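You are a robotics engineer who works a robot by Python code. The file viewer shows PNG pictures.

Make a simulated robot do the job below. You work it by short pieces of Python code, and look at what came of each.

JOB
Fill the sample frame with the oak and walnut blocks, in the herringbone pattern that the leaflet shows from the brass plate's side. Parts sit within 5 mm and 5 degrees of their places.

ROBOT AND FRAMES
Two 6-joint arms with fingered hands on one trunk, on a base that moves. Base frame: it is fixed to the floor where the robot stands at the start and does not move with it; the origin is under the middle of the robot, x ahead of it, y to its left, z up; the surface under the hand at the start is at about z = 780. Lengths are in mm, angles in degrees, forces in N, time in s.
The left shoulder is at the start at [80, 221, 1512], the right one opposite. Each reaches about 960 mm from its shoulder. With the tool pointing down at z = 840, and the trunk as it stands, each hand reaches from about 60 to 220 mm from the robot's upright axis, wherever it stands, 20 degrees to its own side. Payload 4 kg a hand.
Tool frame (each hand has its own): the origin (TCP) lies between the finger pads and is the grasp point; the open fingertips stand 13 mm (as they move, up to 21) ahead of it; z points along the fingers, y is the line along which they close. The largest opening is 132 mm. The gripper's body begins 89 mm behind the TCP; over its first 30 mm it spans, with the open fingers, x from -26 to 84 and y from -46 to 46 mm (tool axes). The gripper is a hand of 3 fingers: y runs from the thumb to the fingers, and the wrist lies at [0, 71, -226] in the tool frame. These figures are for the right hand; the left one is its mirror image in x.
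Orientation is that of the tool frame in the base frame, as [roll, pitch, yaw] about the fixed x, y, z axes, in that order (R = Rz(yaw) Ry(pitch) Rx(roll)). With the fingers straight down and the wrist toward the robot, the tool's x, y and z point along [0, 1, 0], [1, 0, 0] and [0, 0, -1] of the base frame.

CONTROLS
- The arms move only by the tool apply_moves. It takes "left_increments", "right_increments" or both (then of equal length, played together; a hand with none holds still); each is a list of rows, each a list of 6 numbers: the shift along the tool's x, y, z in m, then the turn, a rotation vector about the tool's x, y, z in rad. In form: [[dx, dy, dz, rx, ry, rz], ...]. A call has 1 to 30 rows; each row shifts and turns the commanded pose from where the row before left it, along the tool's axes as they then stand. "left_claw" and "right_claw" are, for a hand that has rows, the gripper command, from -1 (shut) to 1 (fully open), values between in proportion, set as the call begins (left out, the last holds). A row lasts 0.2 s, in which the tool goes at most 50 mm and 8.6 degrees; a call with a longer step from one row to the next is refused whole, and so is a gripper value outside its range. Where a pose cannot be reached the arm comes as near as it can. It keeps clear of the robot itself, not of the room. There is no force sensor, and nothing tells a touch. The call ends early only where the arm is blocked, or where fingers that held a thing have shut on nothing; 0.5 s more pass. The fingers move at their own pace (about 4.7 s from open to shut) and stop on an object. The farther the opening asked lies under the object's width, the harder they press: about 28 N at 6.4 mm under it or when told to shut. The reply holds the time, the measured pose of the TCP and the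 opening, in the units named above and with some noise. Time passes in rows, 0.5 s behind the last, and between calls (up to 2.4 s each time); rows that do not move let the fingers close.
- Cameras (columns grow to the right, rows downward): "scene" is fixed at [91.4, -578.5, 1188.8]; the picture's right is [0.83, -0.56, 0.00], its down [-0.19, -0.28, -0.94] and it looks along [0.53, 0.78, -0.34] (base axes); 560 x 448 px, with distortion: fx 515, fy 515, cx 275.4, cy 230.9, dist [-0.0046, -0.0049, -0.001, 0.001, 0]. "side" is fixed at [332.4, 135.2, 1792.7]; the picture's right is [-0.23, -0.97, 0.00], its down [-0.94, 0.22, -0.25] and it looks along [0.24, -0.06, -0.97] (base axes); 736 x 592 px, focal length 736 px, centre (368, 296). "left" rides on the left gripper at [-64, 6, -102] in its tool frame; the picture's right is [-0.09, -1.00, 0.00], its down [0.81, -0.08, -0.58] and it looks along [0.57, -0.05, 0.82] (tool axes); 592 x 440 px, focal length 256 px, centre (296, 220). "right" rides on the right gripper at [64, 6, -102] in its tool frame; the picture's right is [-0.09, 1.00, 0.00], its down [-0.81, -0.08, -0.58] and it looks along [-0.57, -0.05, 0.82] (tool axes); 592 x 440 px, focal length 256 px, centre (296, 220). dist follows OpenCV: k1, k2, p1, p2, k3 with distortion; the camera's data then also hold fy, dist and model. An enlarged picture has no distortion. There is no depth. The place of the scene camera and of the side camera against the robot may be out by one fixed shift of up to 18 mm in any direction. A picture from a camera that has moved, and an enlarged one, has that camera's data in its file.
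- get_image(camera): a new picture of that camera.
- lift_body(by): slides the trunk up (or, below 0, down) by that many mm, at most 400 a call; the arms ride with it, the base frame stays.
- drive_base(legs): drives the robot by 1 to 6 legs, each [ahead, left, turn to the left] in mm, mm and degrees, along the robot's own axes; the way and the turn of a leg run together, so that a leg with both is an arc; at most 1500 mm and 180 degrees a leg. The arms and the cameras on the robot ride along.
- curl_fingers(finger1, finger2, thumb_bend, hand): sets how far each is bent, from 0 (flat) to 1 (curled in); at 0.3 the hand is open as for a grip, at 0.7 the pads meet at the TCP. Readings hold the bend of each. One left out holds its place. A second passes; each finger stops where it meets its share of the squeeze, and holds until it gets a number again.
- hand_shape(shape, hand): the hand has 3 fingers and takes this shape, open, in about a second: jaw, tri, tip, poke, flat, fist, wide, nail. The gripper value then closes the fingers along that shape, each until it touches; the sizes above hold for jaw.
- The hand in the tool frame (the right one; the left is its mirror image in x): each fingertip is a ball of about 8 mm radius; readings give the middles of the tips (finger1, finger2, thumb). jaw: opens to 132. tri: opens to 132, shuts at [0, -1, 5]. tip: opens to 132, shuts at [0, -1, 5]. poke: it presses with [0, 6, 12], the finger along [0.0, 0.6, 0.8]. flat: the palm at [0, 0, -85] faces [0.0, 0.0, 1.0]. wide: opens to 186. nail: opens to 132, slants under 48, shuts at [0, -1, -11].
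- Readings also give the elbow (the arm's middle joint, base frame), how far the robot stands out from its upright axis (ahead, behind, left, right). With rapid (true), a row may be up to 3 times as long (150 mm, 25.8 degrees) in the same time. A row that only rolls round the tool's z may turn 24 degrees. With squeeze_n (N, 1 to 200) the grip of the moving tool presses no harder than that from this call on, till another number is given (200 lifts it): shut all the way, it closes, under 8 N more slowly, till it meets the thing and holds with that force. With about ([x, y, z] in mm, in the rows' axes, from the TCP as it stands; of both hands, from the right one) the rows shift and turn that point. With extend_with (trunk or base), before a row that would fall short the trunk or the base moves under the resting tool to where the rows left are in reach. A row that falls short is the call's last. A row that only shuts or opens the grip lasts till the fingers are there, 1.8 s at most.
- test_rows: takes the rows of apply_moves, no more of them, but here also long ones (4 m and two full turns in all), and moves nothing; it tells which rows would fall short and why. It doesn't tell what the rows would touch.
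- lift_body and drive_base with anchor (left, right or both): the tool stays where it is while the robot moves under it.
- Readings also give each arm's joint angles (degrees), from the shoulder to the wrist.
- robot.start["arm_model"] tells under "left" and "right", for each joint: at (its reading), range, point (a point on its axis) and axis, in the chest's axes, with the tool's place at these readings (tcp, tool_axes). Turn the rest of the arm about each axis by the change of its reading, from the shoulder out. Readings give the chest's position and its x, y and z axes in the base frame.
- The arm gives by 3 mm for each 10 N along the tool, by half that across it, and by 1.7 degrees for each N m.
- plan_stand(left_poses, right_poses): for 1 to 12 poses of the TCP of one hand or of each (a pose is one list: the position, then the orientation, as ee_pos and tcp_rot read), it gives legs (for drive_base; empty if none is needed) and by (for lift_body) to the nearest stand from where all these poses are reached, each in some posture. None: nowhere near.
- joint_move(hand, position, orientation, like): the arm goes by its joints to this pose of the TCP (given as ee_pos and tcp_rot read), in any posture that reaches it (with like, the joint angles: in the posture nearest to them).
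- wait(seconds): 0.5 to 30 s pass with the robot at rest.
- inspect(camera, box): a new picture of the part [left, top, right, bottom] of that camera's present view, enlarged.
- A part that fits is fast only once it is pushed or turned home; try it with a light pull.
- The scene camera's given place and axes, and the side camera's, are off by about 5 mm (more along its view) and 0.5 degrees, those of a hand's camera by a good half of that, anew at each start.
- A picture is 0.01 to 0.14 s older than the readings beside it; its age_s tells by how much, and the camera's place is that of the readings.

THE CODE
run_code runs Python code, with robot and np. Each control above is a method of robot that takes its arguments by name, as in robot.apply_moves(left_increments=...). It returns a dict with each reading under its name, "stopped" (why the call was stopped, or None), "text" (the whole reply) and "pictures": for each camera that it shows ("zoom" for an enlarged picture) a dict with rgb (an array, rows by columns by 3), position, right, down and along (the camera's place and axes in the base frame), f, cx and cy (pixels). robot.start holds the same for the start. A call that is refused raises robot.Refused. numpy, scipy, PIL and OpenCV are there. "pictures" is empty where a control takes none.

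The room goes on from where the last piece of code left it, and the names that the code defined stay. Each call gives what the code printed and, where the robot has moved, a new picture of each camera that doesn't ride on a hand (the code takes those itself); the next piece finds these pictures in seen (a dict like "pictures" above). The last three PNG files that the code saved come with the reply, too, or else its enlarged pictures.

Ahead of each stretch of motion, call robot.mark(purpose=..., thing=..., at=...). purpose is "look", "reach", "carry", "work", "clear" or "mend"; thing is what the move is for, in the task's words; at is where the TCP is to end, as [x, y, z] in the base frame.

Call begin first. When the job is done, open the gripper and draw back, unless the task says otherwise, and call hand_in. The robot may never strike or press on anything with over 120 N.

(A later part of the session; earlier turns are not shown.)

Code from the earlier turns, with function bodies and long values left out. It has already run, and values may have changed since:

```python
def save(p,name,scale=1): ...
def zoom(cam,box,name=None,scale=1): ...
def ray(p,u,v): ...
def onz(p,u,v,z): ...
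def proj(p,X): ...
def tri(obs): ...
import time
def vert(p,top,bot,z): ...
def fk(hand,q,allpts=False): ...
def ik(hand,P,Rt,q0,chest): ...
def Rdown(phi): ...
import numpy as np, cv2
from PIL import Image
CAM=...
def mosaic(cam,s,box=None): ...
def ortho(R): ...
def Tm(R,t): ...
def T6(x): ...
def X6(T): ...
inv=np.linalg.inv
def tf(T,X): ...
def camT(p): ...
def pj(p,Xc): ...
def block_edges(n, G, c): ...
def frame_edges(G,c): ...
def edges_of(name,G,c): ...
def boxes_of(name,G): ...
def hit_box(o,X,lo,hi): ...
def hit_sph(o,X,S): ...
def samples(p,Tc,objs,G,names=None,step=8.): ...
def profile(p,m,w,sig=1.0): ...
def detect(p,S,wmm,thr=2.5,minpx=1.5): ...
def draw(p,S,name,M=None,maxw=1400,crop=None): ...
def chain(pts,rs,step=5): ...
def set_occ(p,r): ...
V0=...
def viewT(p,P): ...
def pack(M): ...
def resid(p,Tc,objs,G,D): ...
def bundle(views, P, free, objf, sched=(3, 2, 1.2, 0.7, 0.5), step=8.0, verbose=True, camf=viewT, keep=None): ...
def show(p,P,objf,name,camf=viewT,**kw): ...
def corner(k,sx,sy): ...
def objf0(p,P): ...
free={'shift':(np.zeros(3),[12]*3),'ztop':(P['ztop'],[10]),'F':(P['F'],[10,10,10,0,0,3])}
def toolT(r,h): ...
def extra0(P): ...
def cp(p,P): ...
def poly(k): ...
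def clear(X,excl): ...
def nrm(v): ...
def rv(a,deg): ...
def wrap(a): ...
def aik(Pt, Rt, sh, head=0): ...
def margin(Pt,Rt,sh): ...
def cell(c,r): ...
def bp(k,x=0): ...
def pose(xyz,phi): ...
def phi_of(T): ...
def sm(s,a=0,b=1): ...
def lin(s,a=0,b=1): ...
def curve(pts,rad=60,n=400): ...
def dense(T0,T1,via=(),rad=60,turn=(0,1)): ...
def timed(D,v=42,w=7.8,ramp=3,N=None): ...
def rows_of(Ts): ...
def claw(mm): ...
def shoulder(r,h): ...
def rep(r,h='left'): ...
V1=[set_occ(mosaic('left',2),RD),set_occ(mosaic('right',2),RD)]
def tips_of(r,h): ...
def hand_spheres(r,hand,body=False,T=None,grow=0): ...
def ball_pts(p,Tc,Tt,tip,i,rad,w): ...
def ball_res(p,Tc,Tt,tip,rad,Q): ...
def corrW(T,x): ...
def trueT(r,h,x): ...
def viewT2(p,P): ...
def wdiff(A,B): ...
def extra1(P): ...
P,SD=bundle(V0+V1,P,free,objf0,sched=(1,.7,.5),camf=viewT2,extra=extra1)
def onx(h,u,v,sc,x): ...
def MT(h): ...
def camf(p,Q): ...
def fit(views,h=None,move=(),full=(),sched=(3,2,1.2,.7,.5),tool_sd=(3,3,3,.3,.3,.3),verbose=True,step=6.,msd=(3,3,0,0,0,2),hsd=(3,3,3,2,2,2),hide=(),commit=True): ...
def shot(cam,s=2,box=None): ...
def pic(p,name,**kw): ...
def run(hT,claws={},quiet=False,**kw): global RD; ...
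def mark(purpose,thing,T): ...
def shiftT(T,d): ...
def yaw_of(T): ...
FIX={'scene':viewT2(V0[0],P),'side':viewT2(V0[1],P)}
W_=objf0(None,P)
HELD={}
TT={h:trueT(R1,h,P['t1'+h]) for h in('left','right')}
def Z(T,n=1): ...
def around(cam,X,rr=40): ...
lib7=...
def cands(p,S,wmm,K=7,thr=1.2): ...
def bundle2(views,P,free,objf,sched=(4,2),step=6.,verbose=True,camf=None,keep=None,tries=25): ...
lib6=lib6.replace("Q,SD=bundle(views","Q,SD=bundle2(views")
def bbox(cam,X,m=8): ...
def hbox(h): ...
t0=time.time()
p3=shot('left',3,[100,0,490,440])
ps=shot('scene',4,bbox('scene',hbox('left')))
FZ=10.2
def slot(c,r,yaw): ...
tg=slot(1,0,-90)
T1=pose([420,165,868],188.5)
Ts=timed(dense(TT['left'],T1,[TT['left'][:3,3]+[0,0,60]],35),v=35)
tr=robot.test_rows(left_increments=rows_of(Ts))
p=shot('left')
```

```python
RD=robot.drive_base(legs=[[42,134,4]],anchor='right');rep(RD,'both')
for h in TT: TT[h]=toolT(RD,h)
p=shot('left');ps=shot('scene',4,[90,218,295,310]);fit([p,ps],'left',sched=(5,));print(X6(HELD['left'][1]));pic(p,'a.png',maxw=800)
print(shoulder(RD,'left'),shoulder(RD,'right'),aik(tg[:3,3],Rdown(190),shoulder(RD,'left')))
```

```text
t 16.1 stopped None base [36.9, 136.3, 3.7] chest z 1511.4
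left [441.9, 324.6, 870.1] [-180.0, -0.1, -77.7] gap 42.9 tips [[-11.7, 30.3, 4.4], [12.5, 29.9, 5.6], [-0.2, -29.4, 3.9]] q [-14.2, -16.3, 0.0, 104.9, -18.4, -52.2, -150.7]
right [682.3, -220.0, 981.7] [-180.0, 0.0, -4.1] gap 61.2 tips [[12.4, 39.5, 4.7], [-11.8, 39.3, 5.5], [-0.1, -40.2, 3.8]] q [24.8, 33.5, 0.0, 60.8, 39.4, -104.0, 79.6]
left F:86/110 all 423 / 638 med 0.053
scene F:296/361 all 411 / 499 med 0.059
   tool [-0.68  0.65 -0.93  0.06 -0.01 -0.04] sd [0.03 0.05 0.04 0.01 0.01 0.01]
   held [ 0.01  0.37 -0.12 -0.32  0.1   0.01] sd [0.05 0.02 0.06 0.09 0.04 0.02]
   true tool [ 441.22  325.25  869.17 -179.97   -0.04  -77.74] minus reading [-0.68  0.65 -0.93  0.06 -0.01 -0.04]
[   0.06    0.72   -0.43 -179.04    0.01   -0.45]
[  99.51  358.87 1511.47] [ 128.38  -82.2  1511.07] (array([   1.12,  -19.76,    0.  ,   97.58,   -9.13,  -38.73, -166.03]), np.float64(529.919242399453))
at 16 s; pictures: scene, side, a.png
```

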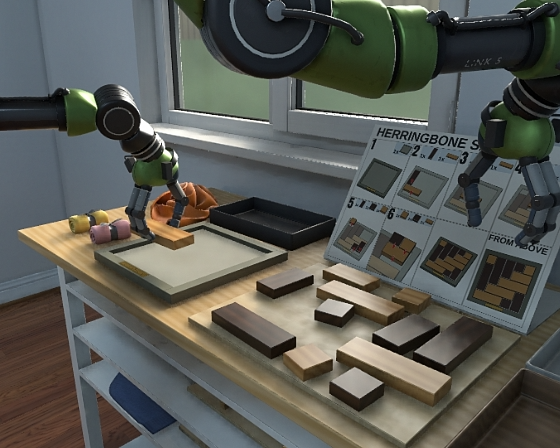

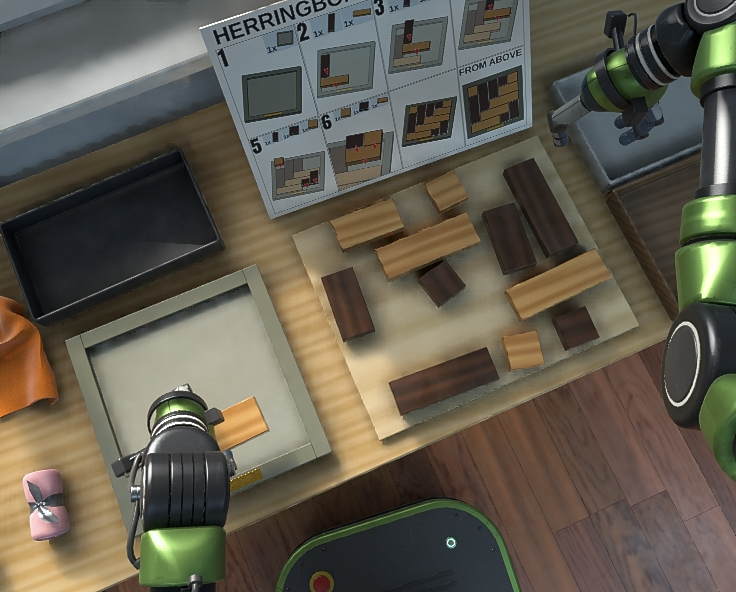

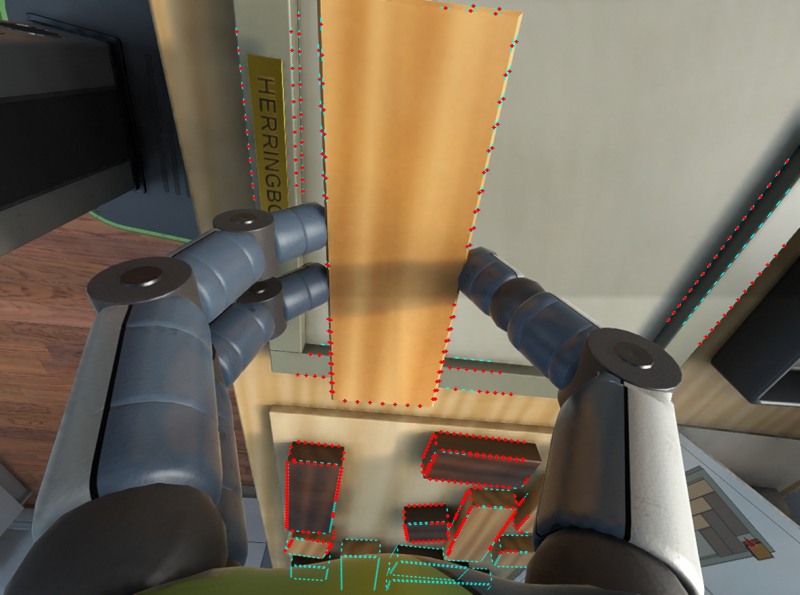

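```python
pz=shot('left',6,[165,10,257,78]);pz['Tc']=p['Tc']
def rect(p,T,xr,yr,z=0,res=10):
    xs=np.arange(xr[1],xr[0],-1/res);ys=np.arange(yr[1],yr[0],-1/res);X=np.stack([*np.meshgrid(xs,ys,indexing='ij'),np.full((len(xs),len(ys)),z)],-1)
    u=(pj(p,tf(inv(p['Tc'])@T,X))-.5).astype(np.float32);return cv2.remap(np.asarray(p['rgb'],np.float32),u[...,0],u[...,1],cv2.INTER_LINEAR)
save(pz,'a.png',2)
print('cam in frame',tf(inv(W_['F']),p['Tc'][:3,3]))
pd=shot('side',5,[60,258,335,540]);pd['Tc']=FIX['side'];p3=shot('left',3);p3['Tc']=p['Tc']
def edge_report(p,name='F',w=2.):
    o=dict(W_)
    for h,(k,T) in HELD.items(): o[k]=TT[h]@T
    S=samples(p,p['Tc'],o,P['G'],[name],8);D,Wt=cands(p,S,w);out={};A=inv(p['Tc'])@o[name];c=tf(inv(o[name]),p['Tc'][:3,3])
    E=edges_of(name,P['G'],c)
    for m,d,wt in zip(S,D,Wt):
        if wt[0]==0 or m['key'][0]=='v': continue
        e=E[m['e']];X=np.array(e[2])*(1-m['s'])+np.array(e[3])*m['s'];nn=np.array([(1,0,0),(0,1,0),(-1,0,0),(0,-1,0)][m['key'][1]])
        k=(pj(p,tf(A,X+nn))-pj(p,tf(A,X)))@m['n'];out.setdefault(m['key'],[]).append([X@nn+d[0]*m['k']/k,(X-c)@nn/(c[2]-X[2]),4*wt[0]/(1-wt[0])])
    for k,v in sorted(out.items()): v=np.array(v);print(' ',p['cam'],k,len(v),'pos,slope,g',np.median(v,0),'mad %.2f'%np.median(np.abs(v[:,0]-np.median(v[:,0]))))
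for q in (pz,p3,pd,ps): edge_report(q)
```

```text
cam in frame [-77.68  52.98 170.68]
  left ('f', 2) 2 pos,slope,g [120.55   0.23  38.54] mad 0.00
  left ('i', 2) 3 pos,slope,g [121.32   0.25  20.11] mad 0.00
  left ('o', 2) 3 pos,slope,g [142.04   0.38   8.35] mad 0.01
  left ('f', 0) 13 pos,slope,g [120.01   1.1   10.36] mad 0.02
  left ('f', 2) 9 pos,slope,g [120.66   0.23  23.05] mad 0.02
  left ('f', 3) 4 pos,slope,g [120.55   0.96  36.12] mad 0.01
  left ('i', 0) 11 pos,slope,g [121.44   1.16  32.94] mad 0.03
  left ('i', 2) 9 pos,slope,g [121.45   0.25  22.22] mad 0.03
  left ('i', 3) 7 pos,slope,g [120.65   1.02  20.92] mad 0.02
  left ('o', 0) 10 pos,slope,g [141.92   1.29  58.38] mad 0.03
  left ('o', 2) 9 pos,slope,g [141.96   0.38  12.17] mad 0.01
  left ('o', 3) 9 pos,slope,g [142.42   1.14  15.61] mad 0.02
  side ('f', 0) 29 pos,slope,g [120.15   0.32   4.79] mad 0.05
  side ('f', 1) 15 pos,slope,g [119.96   0.29  14.51] mad 0.01
  side ('i', 0) 30 pos,slope,g [121.04   0.33  24.74] mad 0.01
  side ('i', 1) 16 pos,slope,g [120.5    0.29  20.7 ] mad 0.01
  side ('i', 2) 10 pos,slope,g [121.63  -0.08  47.8 ] mad 0.01
  side ('i', 3) 30 pos,slope,g [120.59  -0.05  10.83] mad 0.01
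  side ('o', 0) 35 pos,slope,g [141.89   0.35  73.11] mad 0.01
  side ('o', 1) 19 pos,slope,g [142.06   0.32  10.79] mad 0.04
  side ('o', 2) 13 pos,slope,g [143.83  -0.06  21.82] mad 0.02
  side ('o', 3) 35 pos,slope,g [143.21  -0.03  28.04] mad 0.02
  scene ('f', 0) 27 pos,slope,g [119.77   1.71  10.46] mad 0.08
  scene ('f', 1) 15 pos,slope,g [120.08   2.38  55.66] mad 0.03
  scene ('i', 0) 30 pos,slope,g [121.25   1.76  55.42] mad 0.09
  scene ('i', 1) 17 pos,slope,g [120.15   2.44  40.72] mad 0.03
  scene ('i', 2) 30 pos,slope,g [121.24  -1.14  34.81] mad 0.04
  scene ('i', 3) 30 pos,slope,g [120.58  -1.82  23.85] mad 0.02
  scene ('o', 0) 35 pos,slope,g [141.9    1.81  79.32] mad 0.05
  scene ('o', 1) 21 pos,slope,g [142.2    2.49  25.07] mad 0.07
  scene ('o', 2) 35 pos,slope,g [141.6   -1.08  31.64] mad 0.06
  scene ('o', 3) 35 pos,slope,g [142.14  -1.77  63.57] mad 0.02
at 16 s; pictures: a.png
```

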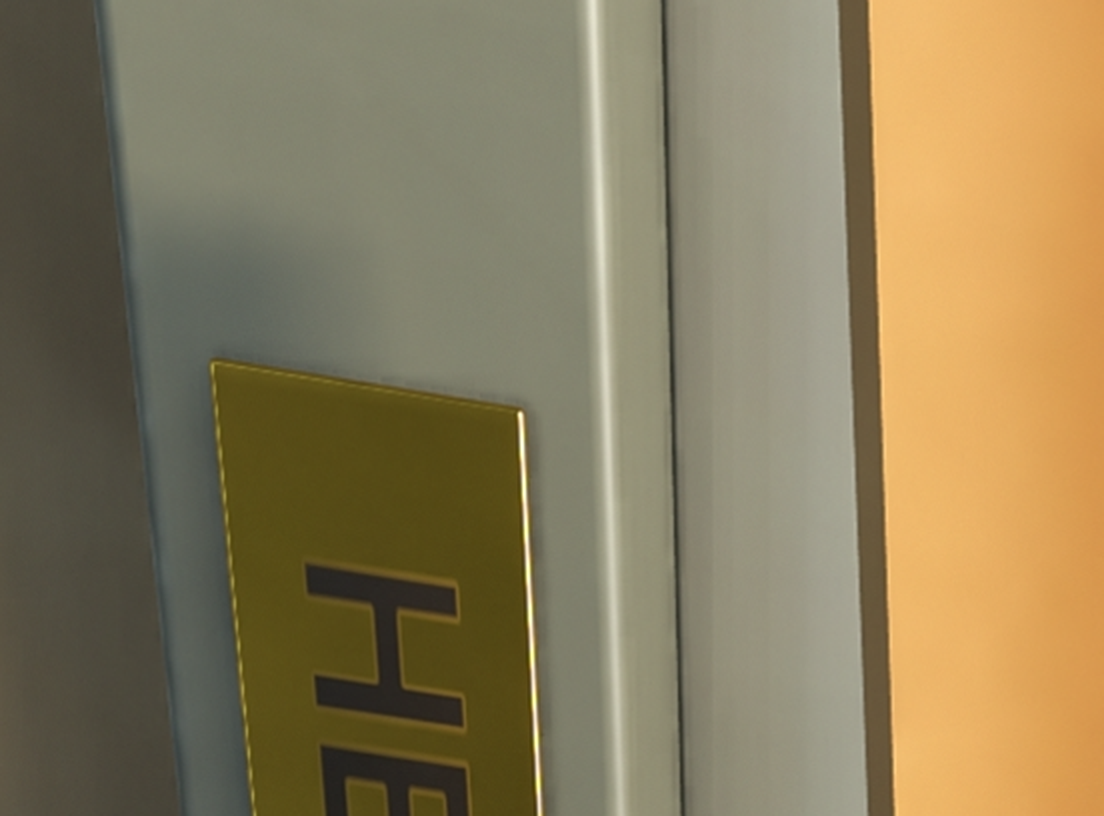

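```python
def frame_edges(G,c):
    hi,ho,dp,e=G[3:7];E=[]
    cs=[(1,-1),(1,1),(-1,1),(-1,-1)];ns=[(1,0),(0,1),(-1,0),(0,-1)]
    for i in range(4):
        s0,s1=np.array(cs[i]),np.array(cs[(i+1)%4]);d=c[:2]@np.array(ns[i])
        E.append((('i',i),d>hi,[*(s0*(hi+e)),-e],[*(s1*(hi+e)),-e]))
        E.append((('o',i),d<ho,[*(s0*(ho-e)),-e],[*(s1*(ho-e)),-e]))
        E.append((('f',i),d<hi,[*(s0*hi),-dp],[*(s1*hi),-dp]))
    return E
P['G']=np.array([47.5,1,18.06,120.3,142.3,10,.25]);P['F'][:3]=tf(W_['F'],[-.27,-.28,.2])
free['G']=(P['G'].copy(),[.3,.3,1,.5,.5,.1,.2]);free['F']=(P['F'].copy(),[10,10,10,0,0,3])
p3['t']='t2left';P['t2left']=wdiff(TT['left'],toolT(RD,'left'));free['t2left']=(np.zeros(6),[1.2,1.2,.7,.1,.1,.1])
HT=TT['left']@HELD['left'][1];p3['late']=pd['late']=True;p3['names']=['F','W3a','W2a','W1a','O3b','O2'];pd['names']=['F']
def objf1(p,P):
    o=objf0(p,P)
    if p.get('late'): o['O3a']=HT
    return o
P,SD=bundle(V0+V1+[p3,pd],P,free,objf1,sched=(.7,.5,.4),camf=viewT2,extra=extra1)
for k in ['ztop','F','G','m_left','m_right','t2left']: print(k,P[k],SD.get(k))
FIX={'scene':viewT2(V0[0],P),'side':viewT2(V0[1],P)};W_=objf0(None,P);W_.pop('O3a');ZT=P['ztop'][0]
fit([p3,ps],'left',move=['F'],msd=(.3,.3,0,0,0,.1))
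FZ=10.0
def err(h,tg):
    d=X6(inv(W_['F'])@TT[h]@HELD[h][1]@inv(inv(W_['F'])@tg));d[:3]=tf(inv(W_['F']),(TT[h]@HELD[h][1])[:3,3])-tf(inv(W_['F']),tg[:3,3]);return d
def toolfor(h,tg,d): return shiftT(tg,W_['F'][:3,:3]@np.array(d,float))@inv(HELD[h][1])
tg=slot(1,0,-90)
T1=toolfor('left',tg,[2,-2,15])
Ts=timed(dense(TT['left'],T1,[T1[:3,3]+[2,-2,20]],20),v=25)+[T1]
print(robot.test_rows(left_increments=rows_of(Ts))['text'])
run({'left':Ts})
def look(h,s=3,**kw):
    global ph_,ps_
    ph_=shot(h,s);ps_=shot('scene',5,[90,215,295,310]);kw.setdefault('msd',(.3,.3,0,0,0,.1));kw.setdefault('move',['F'])
    return fit([ph_,ps_],h,**kw)
look('left');print('err',err('left',tg));pic(ph_,'a.png',maxw=800)
```

```text
scene  919 of 1012 med|r| 0.035
side  862 of 1132 med|r| 0.035
right  438 of 468 med|r| 0.032
left  71 of 78 med|r| 0.034
left v1l 477 of 559 med|r| 0.065
right v1r 634 of 744 med|r| 0.097
side  701 of 854 med|r| 0.036
left  315 of 353 med|r| 0.065
side  135 of 138 med|r| 0.058
ztop [808.28] [0.34]
F [508.8  344.96 802.06   0.     0.     9.98] [0.67 0.57 0.37 0.08]
G [ 47.52   0.99  18.07 120.31 142.57  10.     0.24] [0.03 0.01 0.04 0.1  0.1  0.08 0.09]
m_left [ 0.67  3.22  0.82  0.09  0.13 -0.25] [0.23 0.2  0.19 0.06 0.08 0.08]
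m_right [ 0.78 -0.9   5.01 -0.2   0.16  0.23] [0.22 0.22 0.18 0.08 0.08 0.08]
t2left [-0.44  0.51 -0.62  0.06  0.01 -0.01] [0.66 0.61 0.36 0.06 0.07 0.06]
left F:74/78 all 375 / 462 med 0.058
scene F:210/210 all 328 / 348 med 0.034
   tool [ 0.17 -0.14  0.34 -0.    0.03  0.03] sd [0.05 0.06 0.06 0.01 0.02 0.01]
   F [-0.08 -0.06  0.    0.    0.   -0.01] sd [0.03 0.04 0.02]
   held [ 0.92 -0.57  0.34 -0.06  0.03 -0.06] sd [1.12 0.73 0.48 0.11 0.07 0.1 ]
   true tool [441.39 325.12 869.5  179.99  -0.04 -77.7 ] minus reading [-0.51  0.52 -0.6   0.06  0.02 -0.  ]
every row is in reach
left fingertips at the last pose, as now bent (base frame): [[378.0, 382.0, 821.0], [382.0, 358.0, 821.0], [438.0, 380.0, 821.0]]
t 17.7 stopped None base [36.9, 136.3, 3.7] chest z 1511.4
left [411.4, 375.9, 827.9] [179.3, -0.1, -80.3] gap 42.9 tips [[-11.7, 30.3, 4.4], [12.5, 29.9, 5.6], [-0.2, -29.4, 3.9]] q [-2.5, -19.9, 0.0, 100.7, -7.9, -42.1, -167.4]
["left joints allow a turn about the tool's z of: [0.0, -130.0]"]
left F:90/110 all 269 / 420 med 0.030
scene F:203/205 all 326 / 342 med 0.029
   tool [ 1.58  0.93  0.9  -0.18 -0.07  0.1 ] sd [0.07 0.07 0.05 0.01 0.01 0.02]
   F [0.11 0.12 0.   0.   0.   0.  ] sd [0.03 0.04 0.02]
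   held [-0.94  0.57 -0.2  -0.03  0.07  0.05] sd [0.05 0.02 0.06 0.09 0.04 0.03]
   true tool [410.86 376.05 827.19 179.13  -0.21 -80.33] minus reading [-0.54  0.15 -0.71 -0.14  0.15 -0.03]
err [ 4.29 -0.42 15.7  -0.13 -0.01  0.15]
at 18 s; pictures: scene, side, a.png
```

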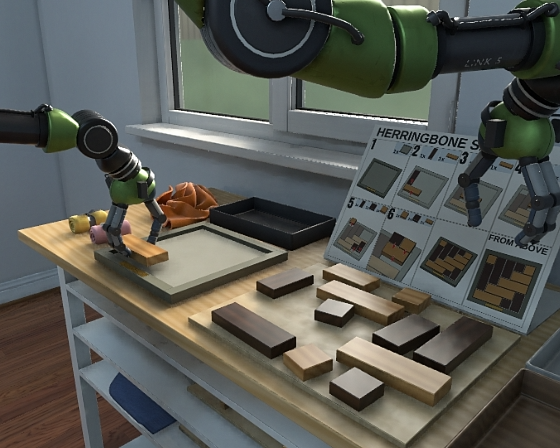

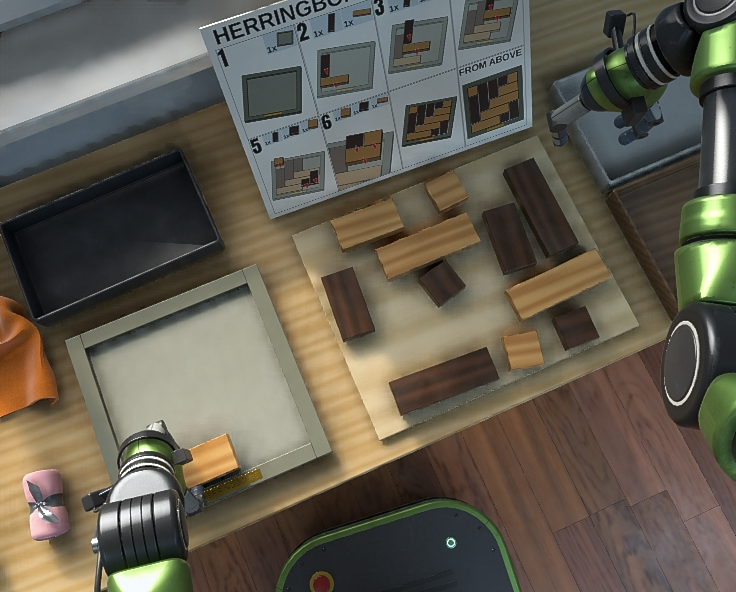

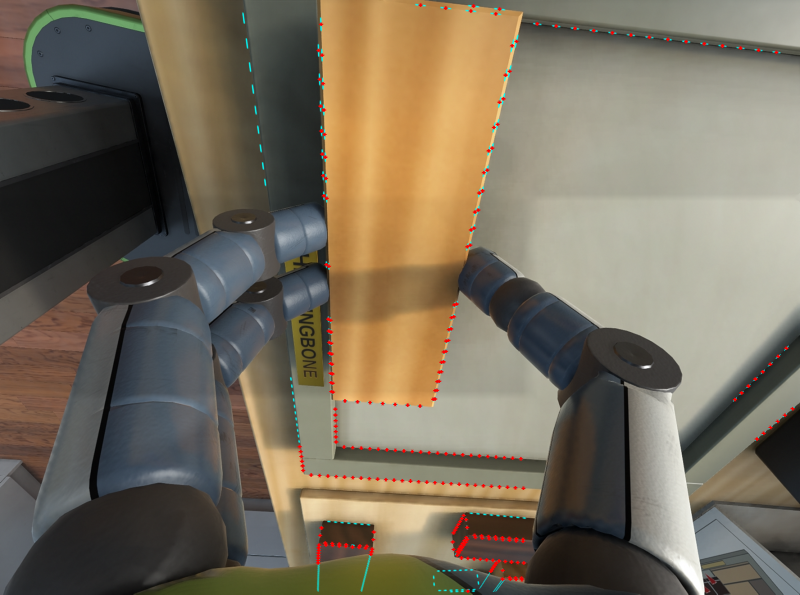

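```python
T1=toolfor('left',tg,[0.8,-0.8,6.2])
run({'left':timed(dense(TT['left'],T1),v=6,ramp=1.5)+[T1]})
look('left');print('err',err('left',tg))
zoom('scene',around('scene',TT['left'][:3,3]),'b.png',1.4);
```

```text
t 18.7 stopped None base [36.9, 136.3, 3.7] chest z 1511.4
left [406.5, 374.3, 817.3] [179.1, 0.0, -80.7] gap 42.9 tips [[-11.7, 30.3, 4.4], [12.5, 29.9, 5.6], [-0.2, -29.4, 3.9]] q [-2.7, -20.0, 0.0, 99.1, -7.9, -40.4, -167.5]
["left joints allow a turn about the tool's z of: [0.0, -130.0]"]
left F:84/107 all 226 / 337 med 0.027
scene F:188/188 all 307 / 315 med 0.031
   tool [-0.29  0.23  0.06 -0.05  0.04 -0.33] sd [0.07 0.08 0.06 0.02 0.01 0.02]
   F [ 0.06  0.02  0.    0.    0.   -0.  ] sd [0.03 0.04 0.02]
   held [ 0.    0.    0.02  0.01 -0.   -0.  ] sd [0.05 0.02 0.06 0.09 0.05 0.03]
   true tool [407.2  375.31 817.75 179.08  -0.13 -80.81] minus reading [ 0.7   1.01  0.45 -0.13  0.   -0.11]
err [ 0.55 -0.51  6.28 -0.05  0.03 -0.34]
at 19 s; pictures: scene, side, b.png
```

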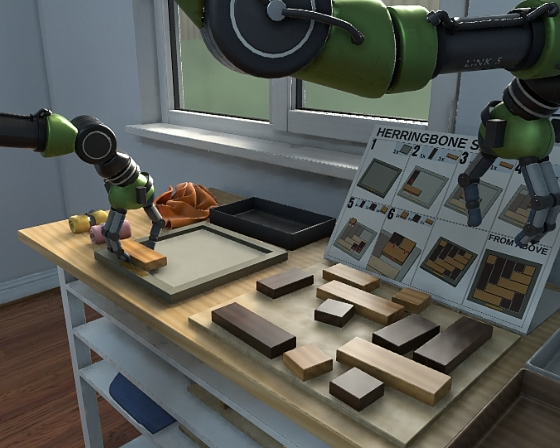

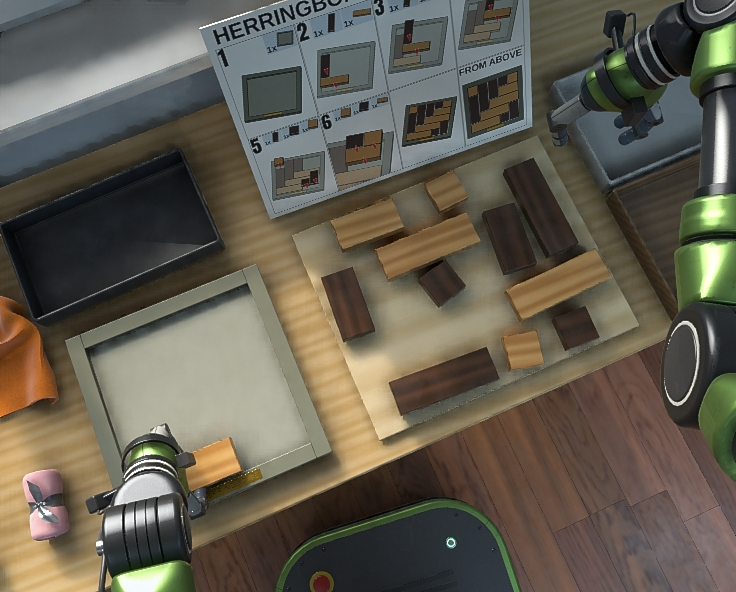

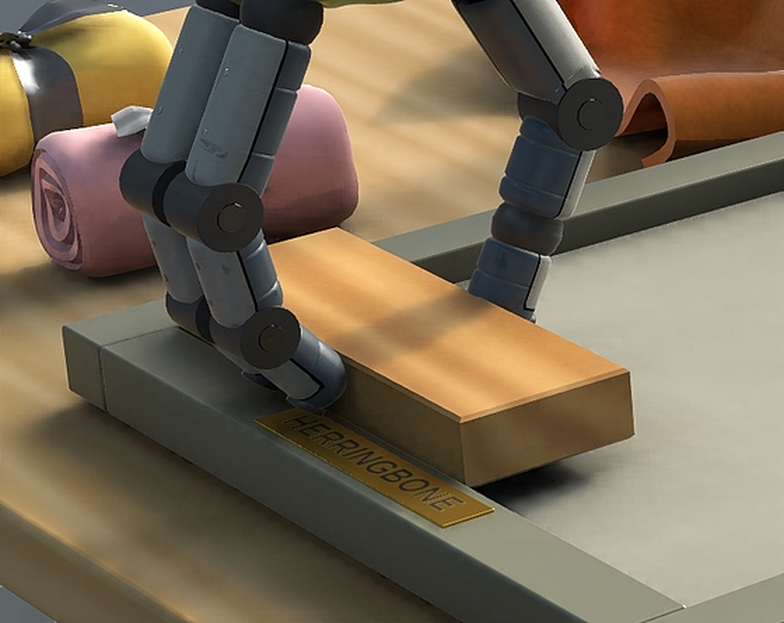

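```python
T1=toolfor('left',tg,[-0.35,0.35,5.5])
run({'left':[TT['left'],T1,T1]})
look('left');print('err',err('left',tg))
```

```text
t 19.1 stopped None base [36.9, 136.3, 3.7] chest z 1511.4
left [406.2, 373.6, 816.5] [179.0, 0.0, -80.4] gap 42.9 tips [[-11.7, 30.3, 4.4], [12.5, 29.9, 5.6], [0.1, -30.5, 3.5]] q [-2.9, -20.0, 0.0, 99.0, -8.7, -40.4, -166.5]
["left joints allow a turn about the tool's z of: [0.0, -130.0]"]
left F:85/107 all 223 / 333 med 0.025
scene F:186/188 all 304 / 314 med 0.030
   tool [ 0.15 -0.92 -0.35 -0.01  0.03  0.12] sd [0.07 0.08 0.06 0.02 0.01 0.02]
   F [-0.01  0.    0.    0.    0.   -0.  ] sd [0.03 0.04 0.02]
   held [ 0.03  0.15  0.02 -0.1   0.16 -0.17] sd [0.05 0.02 0.06 0.1  0.05 0.03]
   true tool [406.31 375.09 816.62 179.08  -0.08 -80.35] minus reading [ 0.11  1.49  0.12 -0.07 -0.09  0.05]
err [-0.2  -0.61  5.17  0.16  0.13 -0.05]
at 19 s; pictures: scene, side, 206_zoom.png, 207_zoom.png, 208_zoom.png
```

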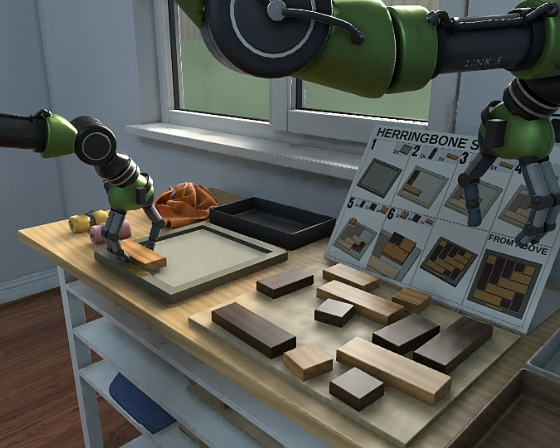

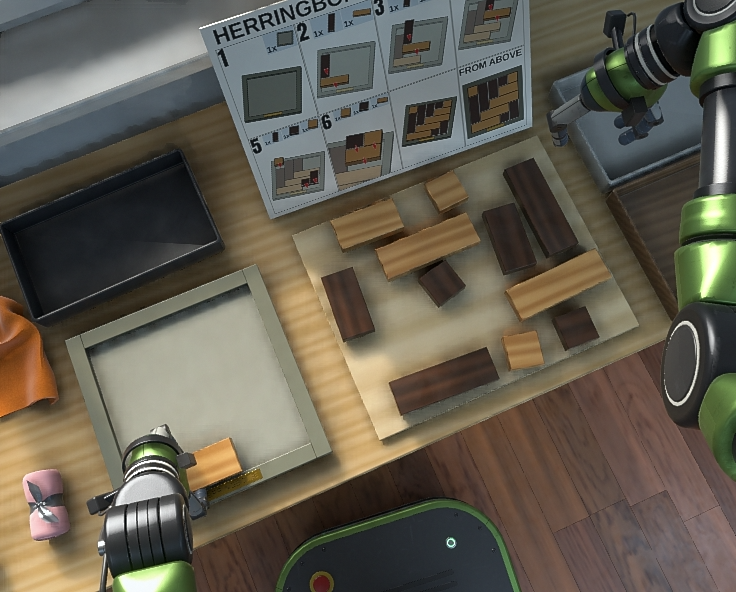

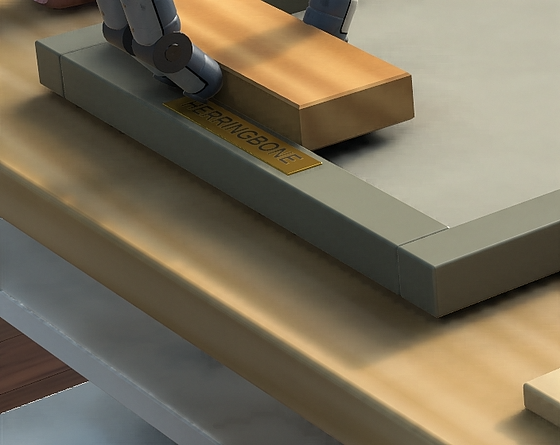

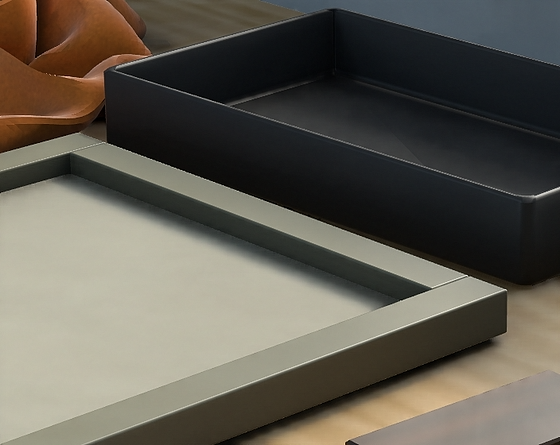

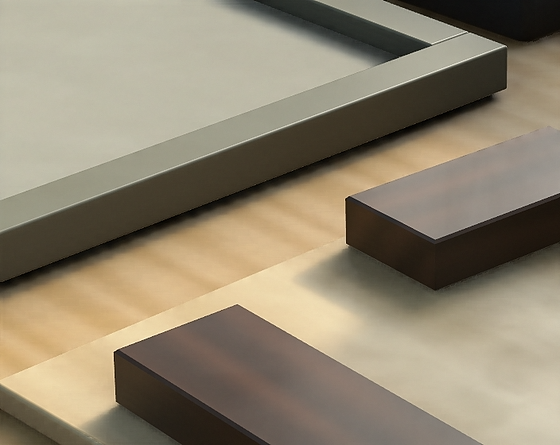

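```python
def tiny(): Image.new('RGB',(8,8)).save('a.png')
T1=shiftT(TT['left'],W_['F'][:3,:3]@[-0.1,1.2,0])
run({'left':[TT['left'],T1,T1]})
look('left');print('err',err('left',tg));tiny()
```

```text
t 19.6 stopped None base [36.9, 136.3, 3.7] chest z 1511.5
left [406.0, 373.7, 816.2] [179.0, 0.0, -80.4] gap 42.9 tips [[-11.7, 30.3, 4.4], [11.6, 28.0, 5.1], [0.1, -30.5, 3.5]] q [-2.7, -20.0, 0.0, 98.9, -8.4, -40.3, -166.7]
["left joints allow a turn about the tool's z of: [0.0, -130.0]"]
left F:85/106 all 221 / 333 med 0.024
scene F:187/188 all 306 / 314 med 0.029
   tool [ 0.03 -1.09 -0.27 -0.1   0.05  0.02] sd [0.07 0.08 0.06 0.02 0.01 0.02]
   F [ 0.  0.  0.  0.  0. -0.] sd [0.03 0.04 0.02]
   held [ 0.    0.32 -0.   -0.21  0.05 -0.02] sd [0.05 0.02 0.06 0.1  0.05 0.03]
   true tool [406.04 375.17 816.35 179.01  -0.18 -80.33] minus reading [ 0.04  1.47  0.15 -0.17 -0.04  0.07]
err [-0.14 -0.49  4.9   0.11  0.41 -0.05]
at 20 s; pictures: scene, side, a.png
```

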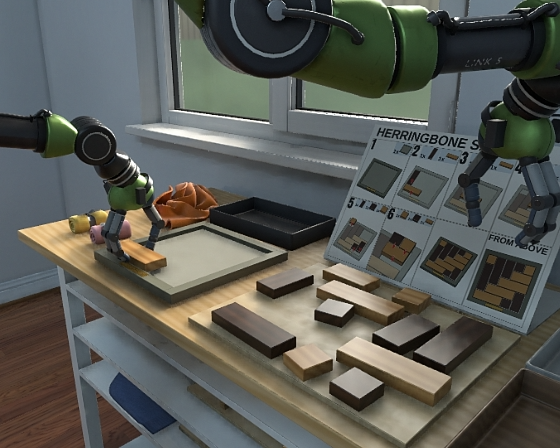

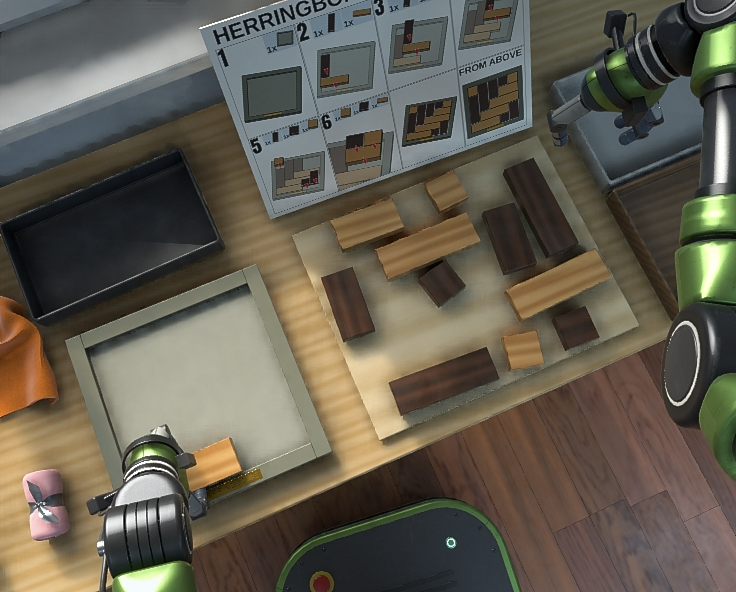

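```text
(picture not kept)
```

```python
zoom('side',around('side',tf(W_['F'],[-100,100,5]),35),'a.png',1.1)
zoom('scene',around('scene',tf(W_['F'],[-125,45,5]),18),'b.png',1.3)
zoom('left',[170,170,290,260],'c.png',1.3);
print([l for l in RD['text'].split('\n') if 'left' in l])
```

```text
['left_ee_pos: [406.0, 373.7, 816.2]', 'left_tcp_rot: [179.0, 0.0, -80.4]', 'left_finger_gap: 42.9', 'left_shape: jaw', 'left_bend: [0.57, 0.57, 0.57]', 'left_fingertips: [[-11.7, 30.3, 4.4], [11.6, 28.0, 5.1], [0.1, -30.5, 3.5]]', 'left_joint angles: [-2.7, -20.0, 0.0, 98.9, -8.4, -40.3, -166.7]', 'left_elbow: [9.8, 358.9, 1145.9]', "left joints allow a turn about the tool's z of: [0.0, -130.0]", 'trunk travel left (down, up): [-765.0, 75.0]']
at 20 s; pictures: a.png, b.png, c.png
```

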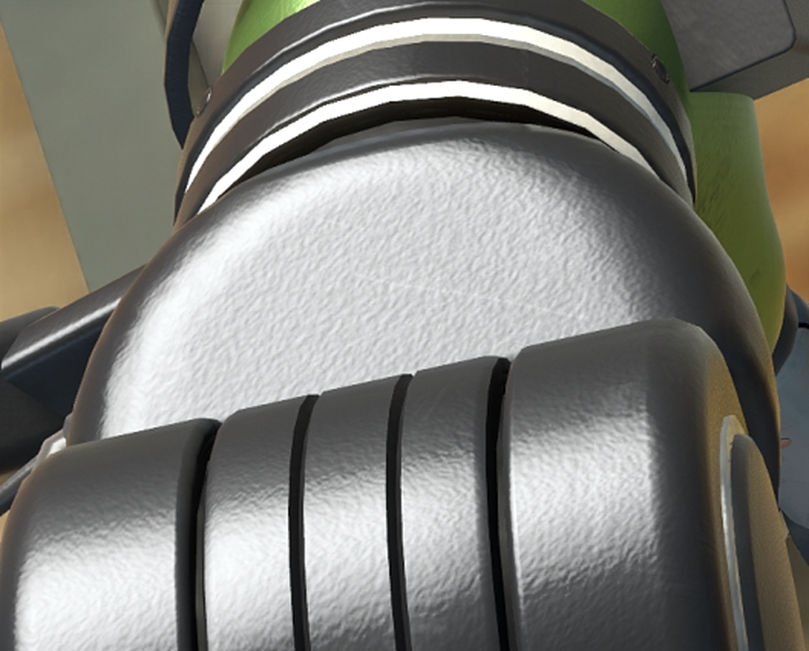

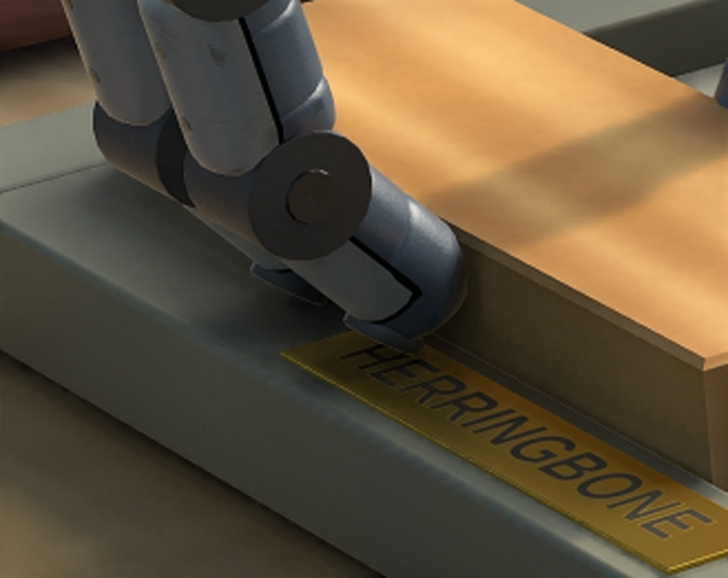

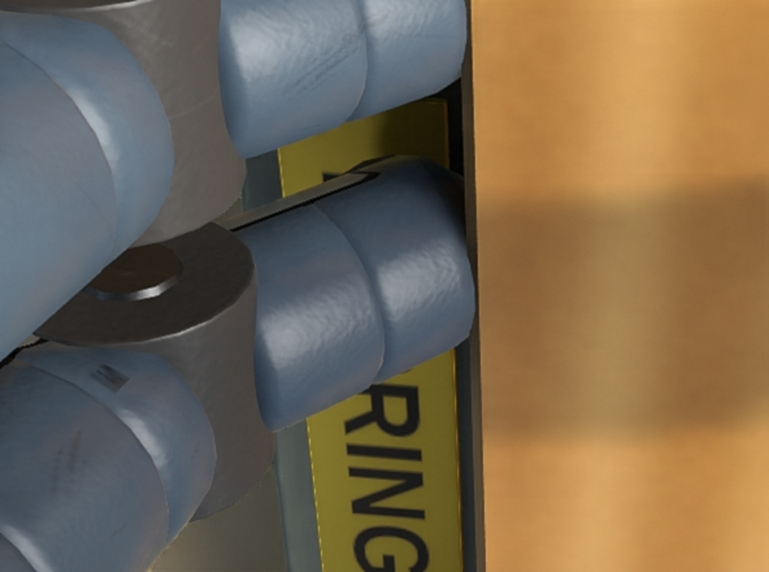

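```python
T1=shiftT(TT['left'],W_['F'][:3,:3]@[0,0.3,0.8])
run({'left':[TT['left'],T1,T1]})
look('left');print('err',err('left',tg));tiny()
```

```text
t 20.1 stopped None base [36.9, 136.2, 3.7] chest z 1511.4
left [405.9, 373.9, 816.2] [179.0, -0.2, -80.2] gap 42.9 tips [[-12.3, 28.9, 4.8], [11.6, 28.0, 5.1], [0.1, -30.5, 3.5]] q [-2.7, -20.0, 0.0, 98.9, -8.3, -40.4, -166.8]
["left joints allow a turn about the tool's z of: [0.0, -130.0]"]
left F:89/107 all 224 / 334 med 0.026
scene F:187/188 all 304 / 314 med 0.031
   tool [-0.08 -0.23 -0.75 -0.01  0.05  0.04] sd [0.06 0.07 0.06 0.02 0.01 0.02]
   F [ 0.   -0.01  0.    0.    0.   -0.01] sd [0.03 0.04 0.02]
   held [ 0.04  0.04  0.01 -0.03  0.01 -0.  ] sd [0.05 0.02 0.06 0.1  0.05 0.03]
   true tool [405.9  375.23 816.4  178.96  -0.17 -80.29] minus reading [ 0.    1.33  0.2   0.02  0.05 -0.09]
err [-0.22 -0.44  4.96  0.12  0.49 -0.02]
at 20 s; pictures: scene, side, a.png
```

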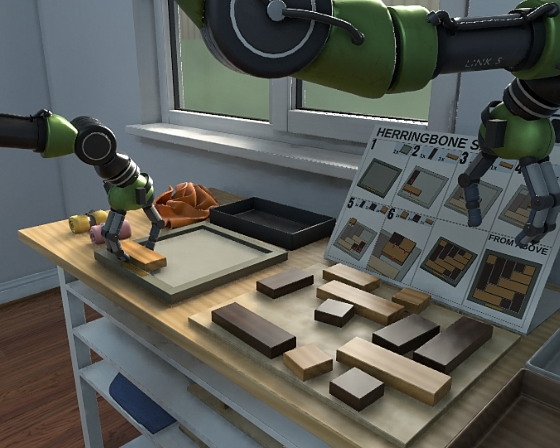

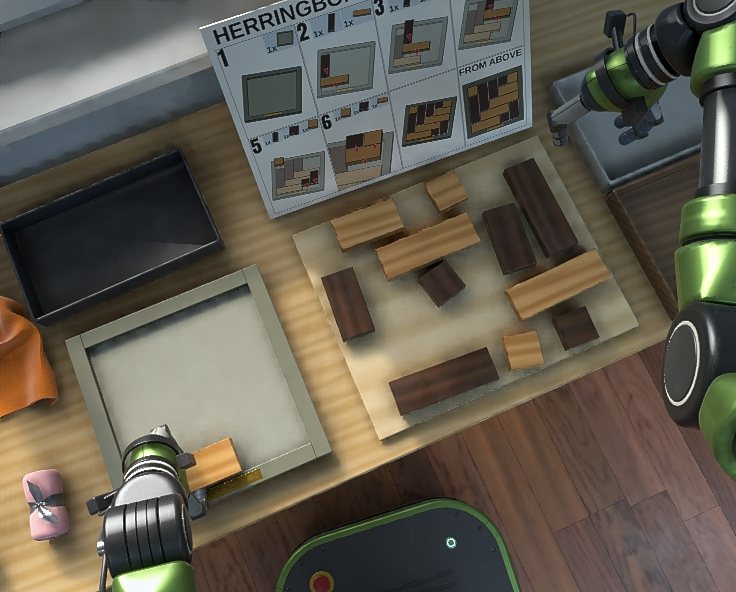

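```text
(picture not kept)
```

```python
mark("clear","long oak block",TT['left'])
run({'left':Z(TT['left'])},{'left':58})
k,_=HELD.pop('left');W_[k]=tg.copy();TG={k:tg}
def perr(k):
    A=inv(W_['F'])@W_[k];Bq=inv(W_['F'])@TG[k];return wdiff(A,Bq)
look('left',full=[k]);print('placed',perr(k));pic(ph_,'a.png',maxw=800)
```

```text
t 21.4 stopped None base [36.9, 136.3, 3.7] chest z 1511.4
left [406.3, 375.7, 816.8] [179.0, -0.1, -80.2] gap 58.4 tips [[-12.1, 36.0, 4.6], [11.8, 39.4, 5.3], [-0.4, -37.8, 4.2]] q [-2.6, -20.1, 0.0, 99.0, -8.4, -40.5, -166.8]
["left joints allow a turn about the tool's z of: [0.0, -130.0]"]
left F:84/108 O3a:105/107 all 245 / 366 med 0.027
scene F:193/194 O3a:63/64 all 320 / 327 med 0.028
   tool [-0.73  0.63  0.05  0.04  0.05  0.01] sd [0.07 0.08 0.06 0.02 0.02 0.02]
   F [-0.    0.01  0.    0.    0.    0.01] sd [0.03 0.04 0.02]
   O3a [-0.38  0.45 -0.96 -0.05  0.02 -0.04] sd [0.06 0.08 0.06 0.04 0.09 0.03]
   true tool [405.18 375.86 816.45 178.91  -0.13 -80.28] minus reading [-1.12  0.16 -0.35 -0.04  0.08 -0.08]
placed [-0.29  0.5  -0.96 -0.05  0.03 -0.04]
at 21 s; pictures: scene, side, a.png
```

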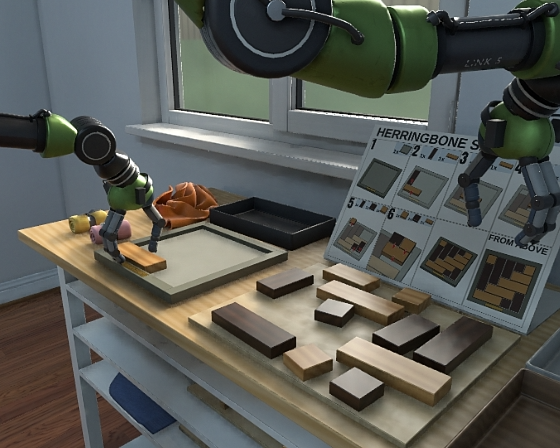

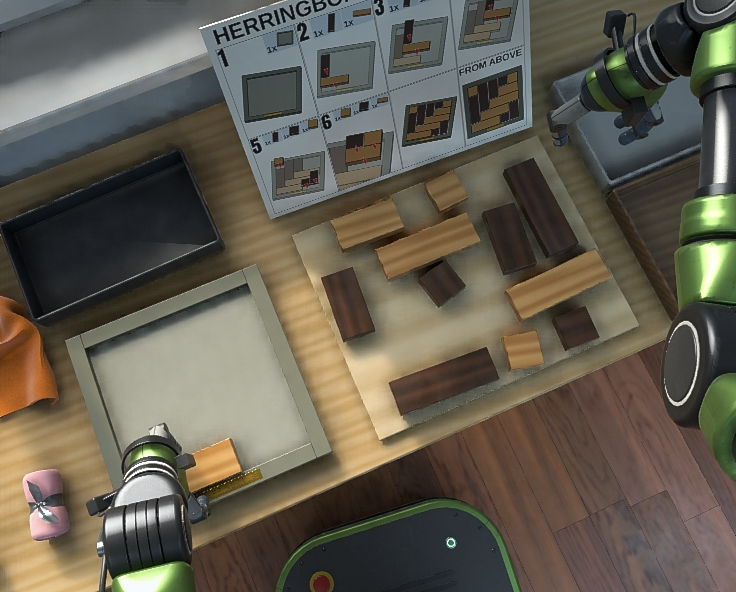

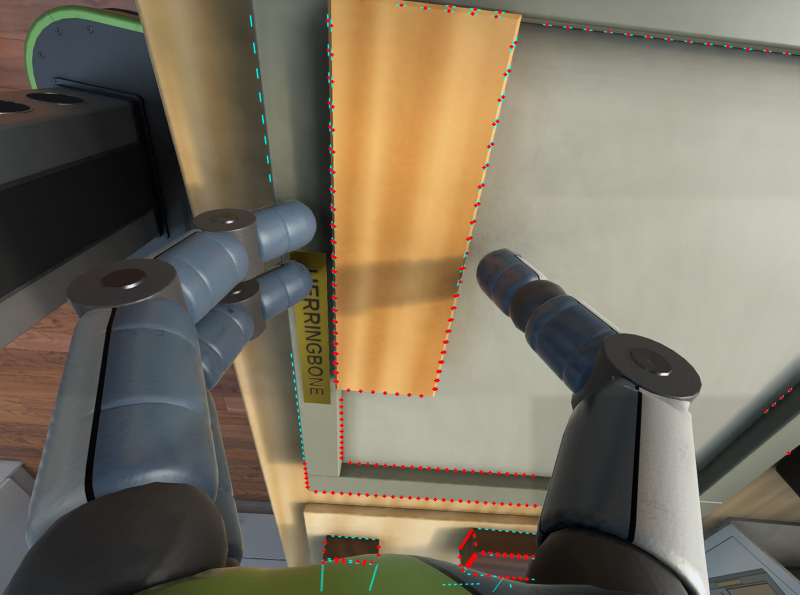

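```python
FZ=9.05;TG['O3a']=slot(1,0,-90)
def grip_pose(k,x,dphi,dz,y=0):
    B=W_[k];return pose(np.r_[tf(B,[x,y,0])[:2],ZT+dz],yaw_of(B)+dphi)
def arc(h,T1,up=30,down=20,v=42,turn=(.1,.9),w=7.8,settle=1):
    a=TT[h][:3,3];b=T1[:3,3]
    return timed(dense(TT[h],T1,[a+[0,0,up],b+[0,0,down]],[up*.55,down*.9],turn),v=v,w=w)+[T1]*settle
def check(hT):
    t=robot.test_rows(**{h+'_increments':rows_of(Ts) for h,Ts in hT.items()});ok='every row is in reach' in t['text']
    if not ok: print(t['text'])
    return ok
def lookb(h,move,**kw):
    global ph_
    ph_=shot(h,2);return fit([ph_],h,move=move,msd=kw.pop('msd',(1,1,0,0,0,1)),**kw)
T1=grip_pose('W3a',0,-90,20);Ts=arc('left',T1,45,30)
assert check({'left':Ts})
mark("reach","long walnut block",grip_pose('W3a',0,-90,0.7))
run({'left':Ts});print(len(Ts))
lookb('left',['W3a'],sched=(5,));print(X6(inv(W_['W3a'])@TT['left']));pic(ph_,'a.png',maxw=700)
pd=shot('side',5,[60,258,335,540]);pd['Tc']=FIX['side'];edge_report(pd);edge_report(pd,'O3a',1)
zoom('side',around('side',tf(W_['F'],[-100,100,5]),22),'b.png',1.1);
```

```text
t 24.9 stopped None base [36.9, 136.3, 3.7] chest z 1510.9
left [452.0, 12.8, 827.1] [-179.8, 0.5, -83.3] gap 57.6 tips [[-12.1, 36.0, 4.6], [11.7, 37.6, 5.2], [-0.4, -37.8, 4.2]] q [-56.0, 13.0, 0.0, 66.2, -39.1, -62.2, -107.6]
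["left joints allow a turn about the tool's z of: [40.0, -100.0]"]
15
left W3a:85/113 all 404 / 501 med 0.063
   tool [ 0.52  1.32 -0.75  0.48 -0.1  -0.12] sd [0.05 0.05 0.05 0.02 0.02 0.02]
   W3a [-0.04  0.05  0.    0.    0.    0.01] sd [0.05 0.06 0.04]
   true tool [ 451.48   12.92  827.53 -179.84    0.46  -83.23] minus reading [-0.52  0.12  0.43 -0.04  0.04  0.07]
[  -1.19    0.71   19.25 -179.84    0.46   -0.13]
  side ('f', 0) 29 pos,slope,g [120.5    0.32   3.46] mad 0.08
  side ('f', 1) 23 pos,slope,g [120.18   0.29  14.14] mad 0.02
  side ('i', 2) 30 pos,slope,g [118.82  -0.08  54.24] mad 0.06
  side ('i', 3) 30 pos,slope,g [120.57  -0.05  11.73] mad 0.04
  side ('o', 0) 35 pos,slope,g [142.18   0.35  74.15] mad 0.02
  side ('o', 1) 35 pos,slope,g [142.28   0.32  11.29] mad 0.03
  side ('b', 0) 5 pos,slope,g [72.   -0.15 11.91] mad 0.01
  side ('c', 0) 5 pos,slope,g [70.88 -0.15 27.46] mad 0.03
  side ('c', 1) 17 pos,slope,g [23.47  0.13 36.75] mad 0.03
  side ('c', 2) 5 pos,slope,g [71.78  0.3  34.15] mad 0.01
  side ('c', 3) 17 pos,slope,g [23.01 -0.09 56.06] mad 0.04
  side ('t', 0) 5 pos,slope,g [71.02 -0.15 26.2 ] mad 0.01
  side ('t', 1) 17 pos,slope,g [23.33  0.13 35.86] mad 0.03
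  side ('t', 2) 5 pos,slope,g [71.49  0.3  33.78] mad 0.01
  side ('t', 3) 17 pos,slope,g [23.1  -0.09 55.14] mad 0.04
at 25 s; pictures: scene, side, a.png, b.png
```

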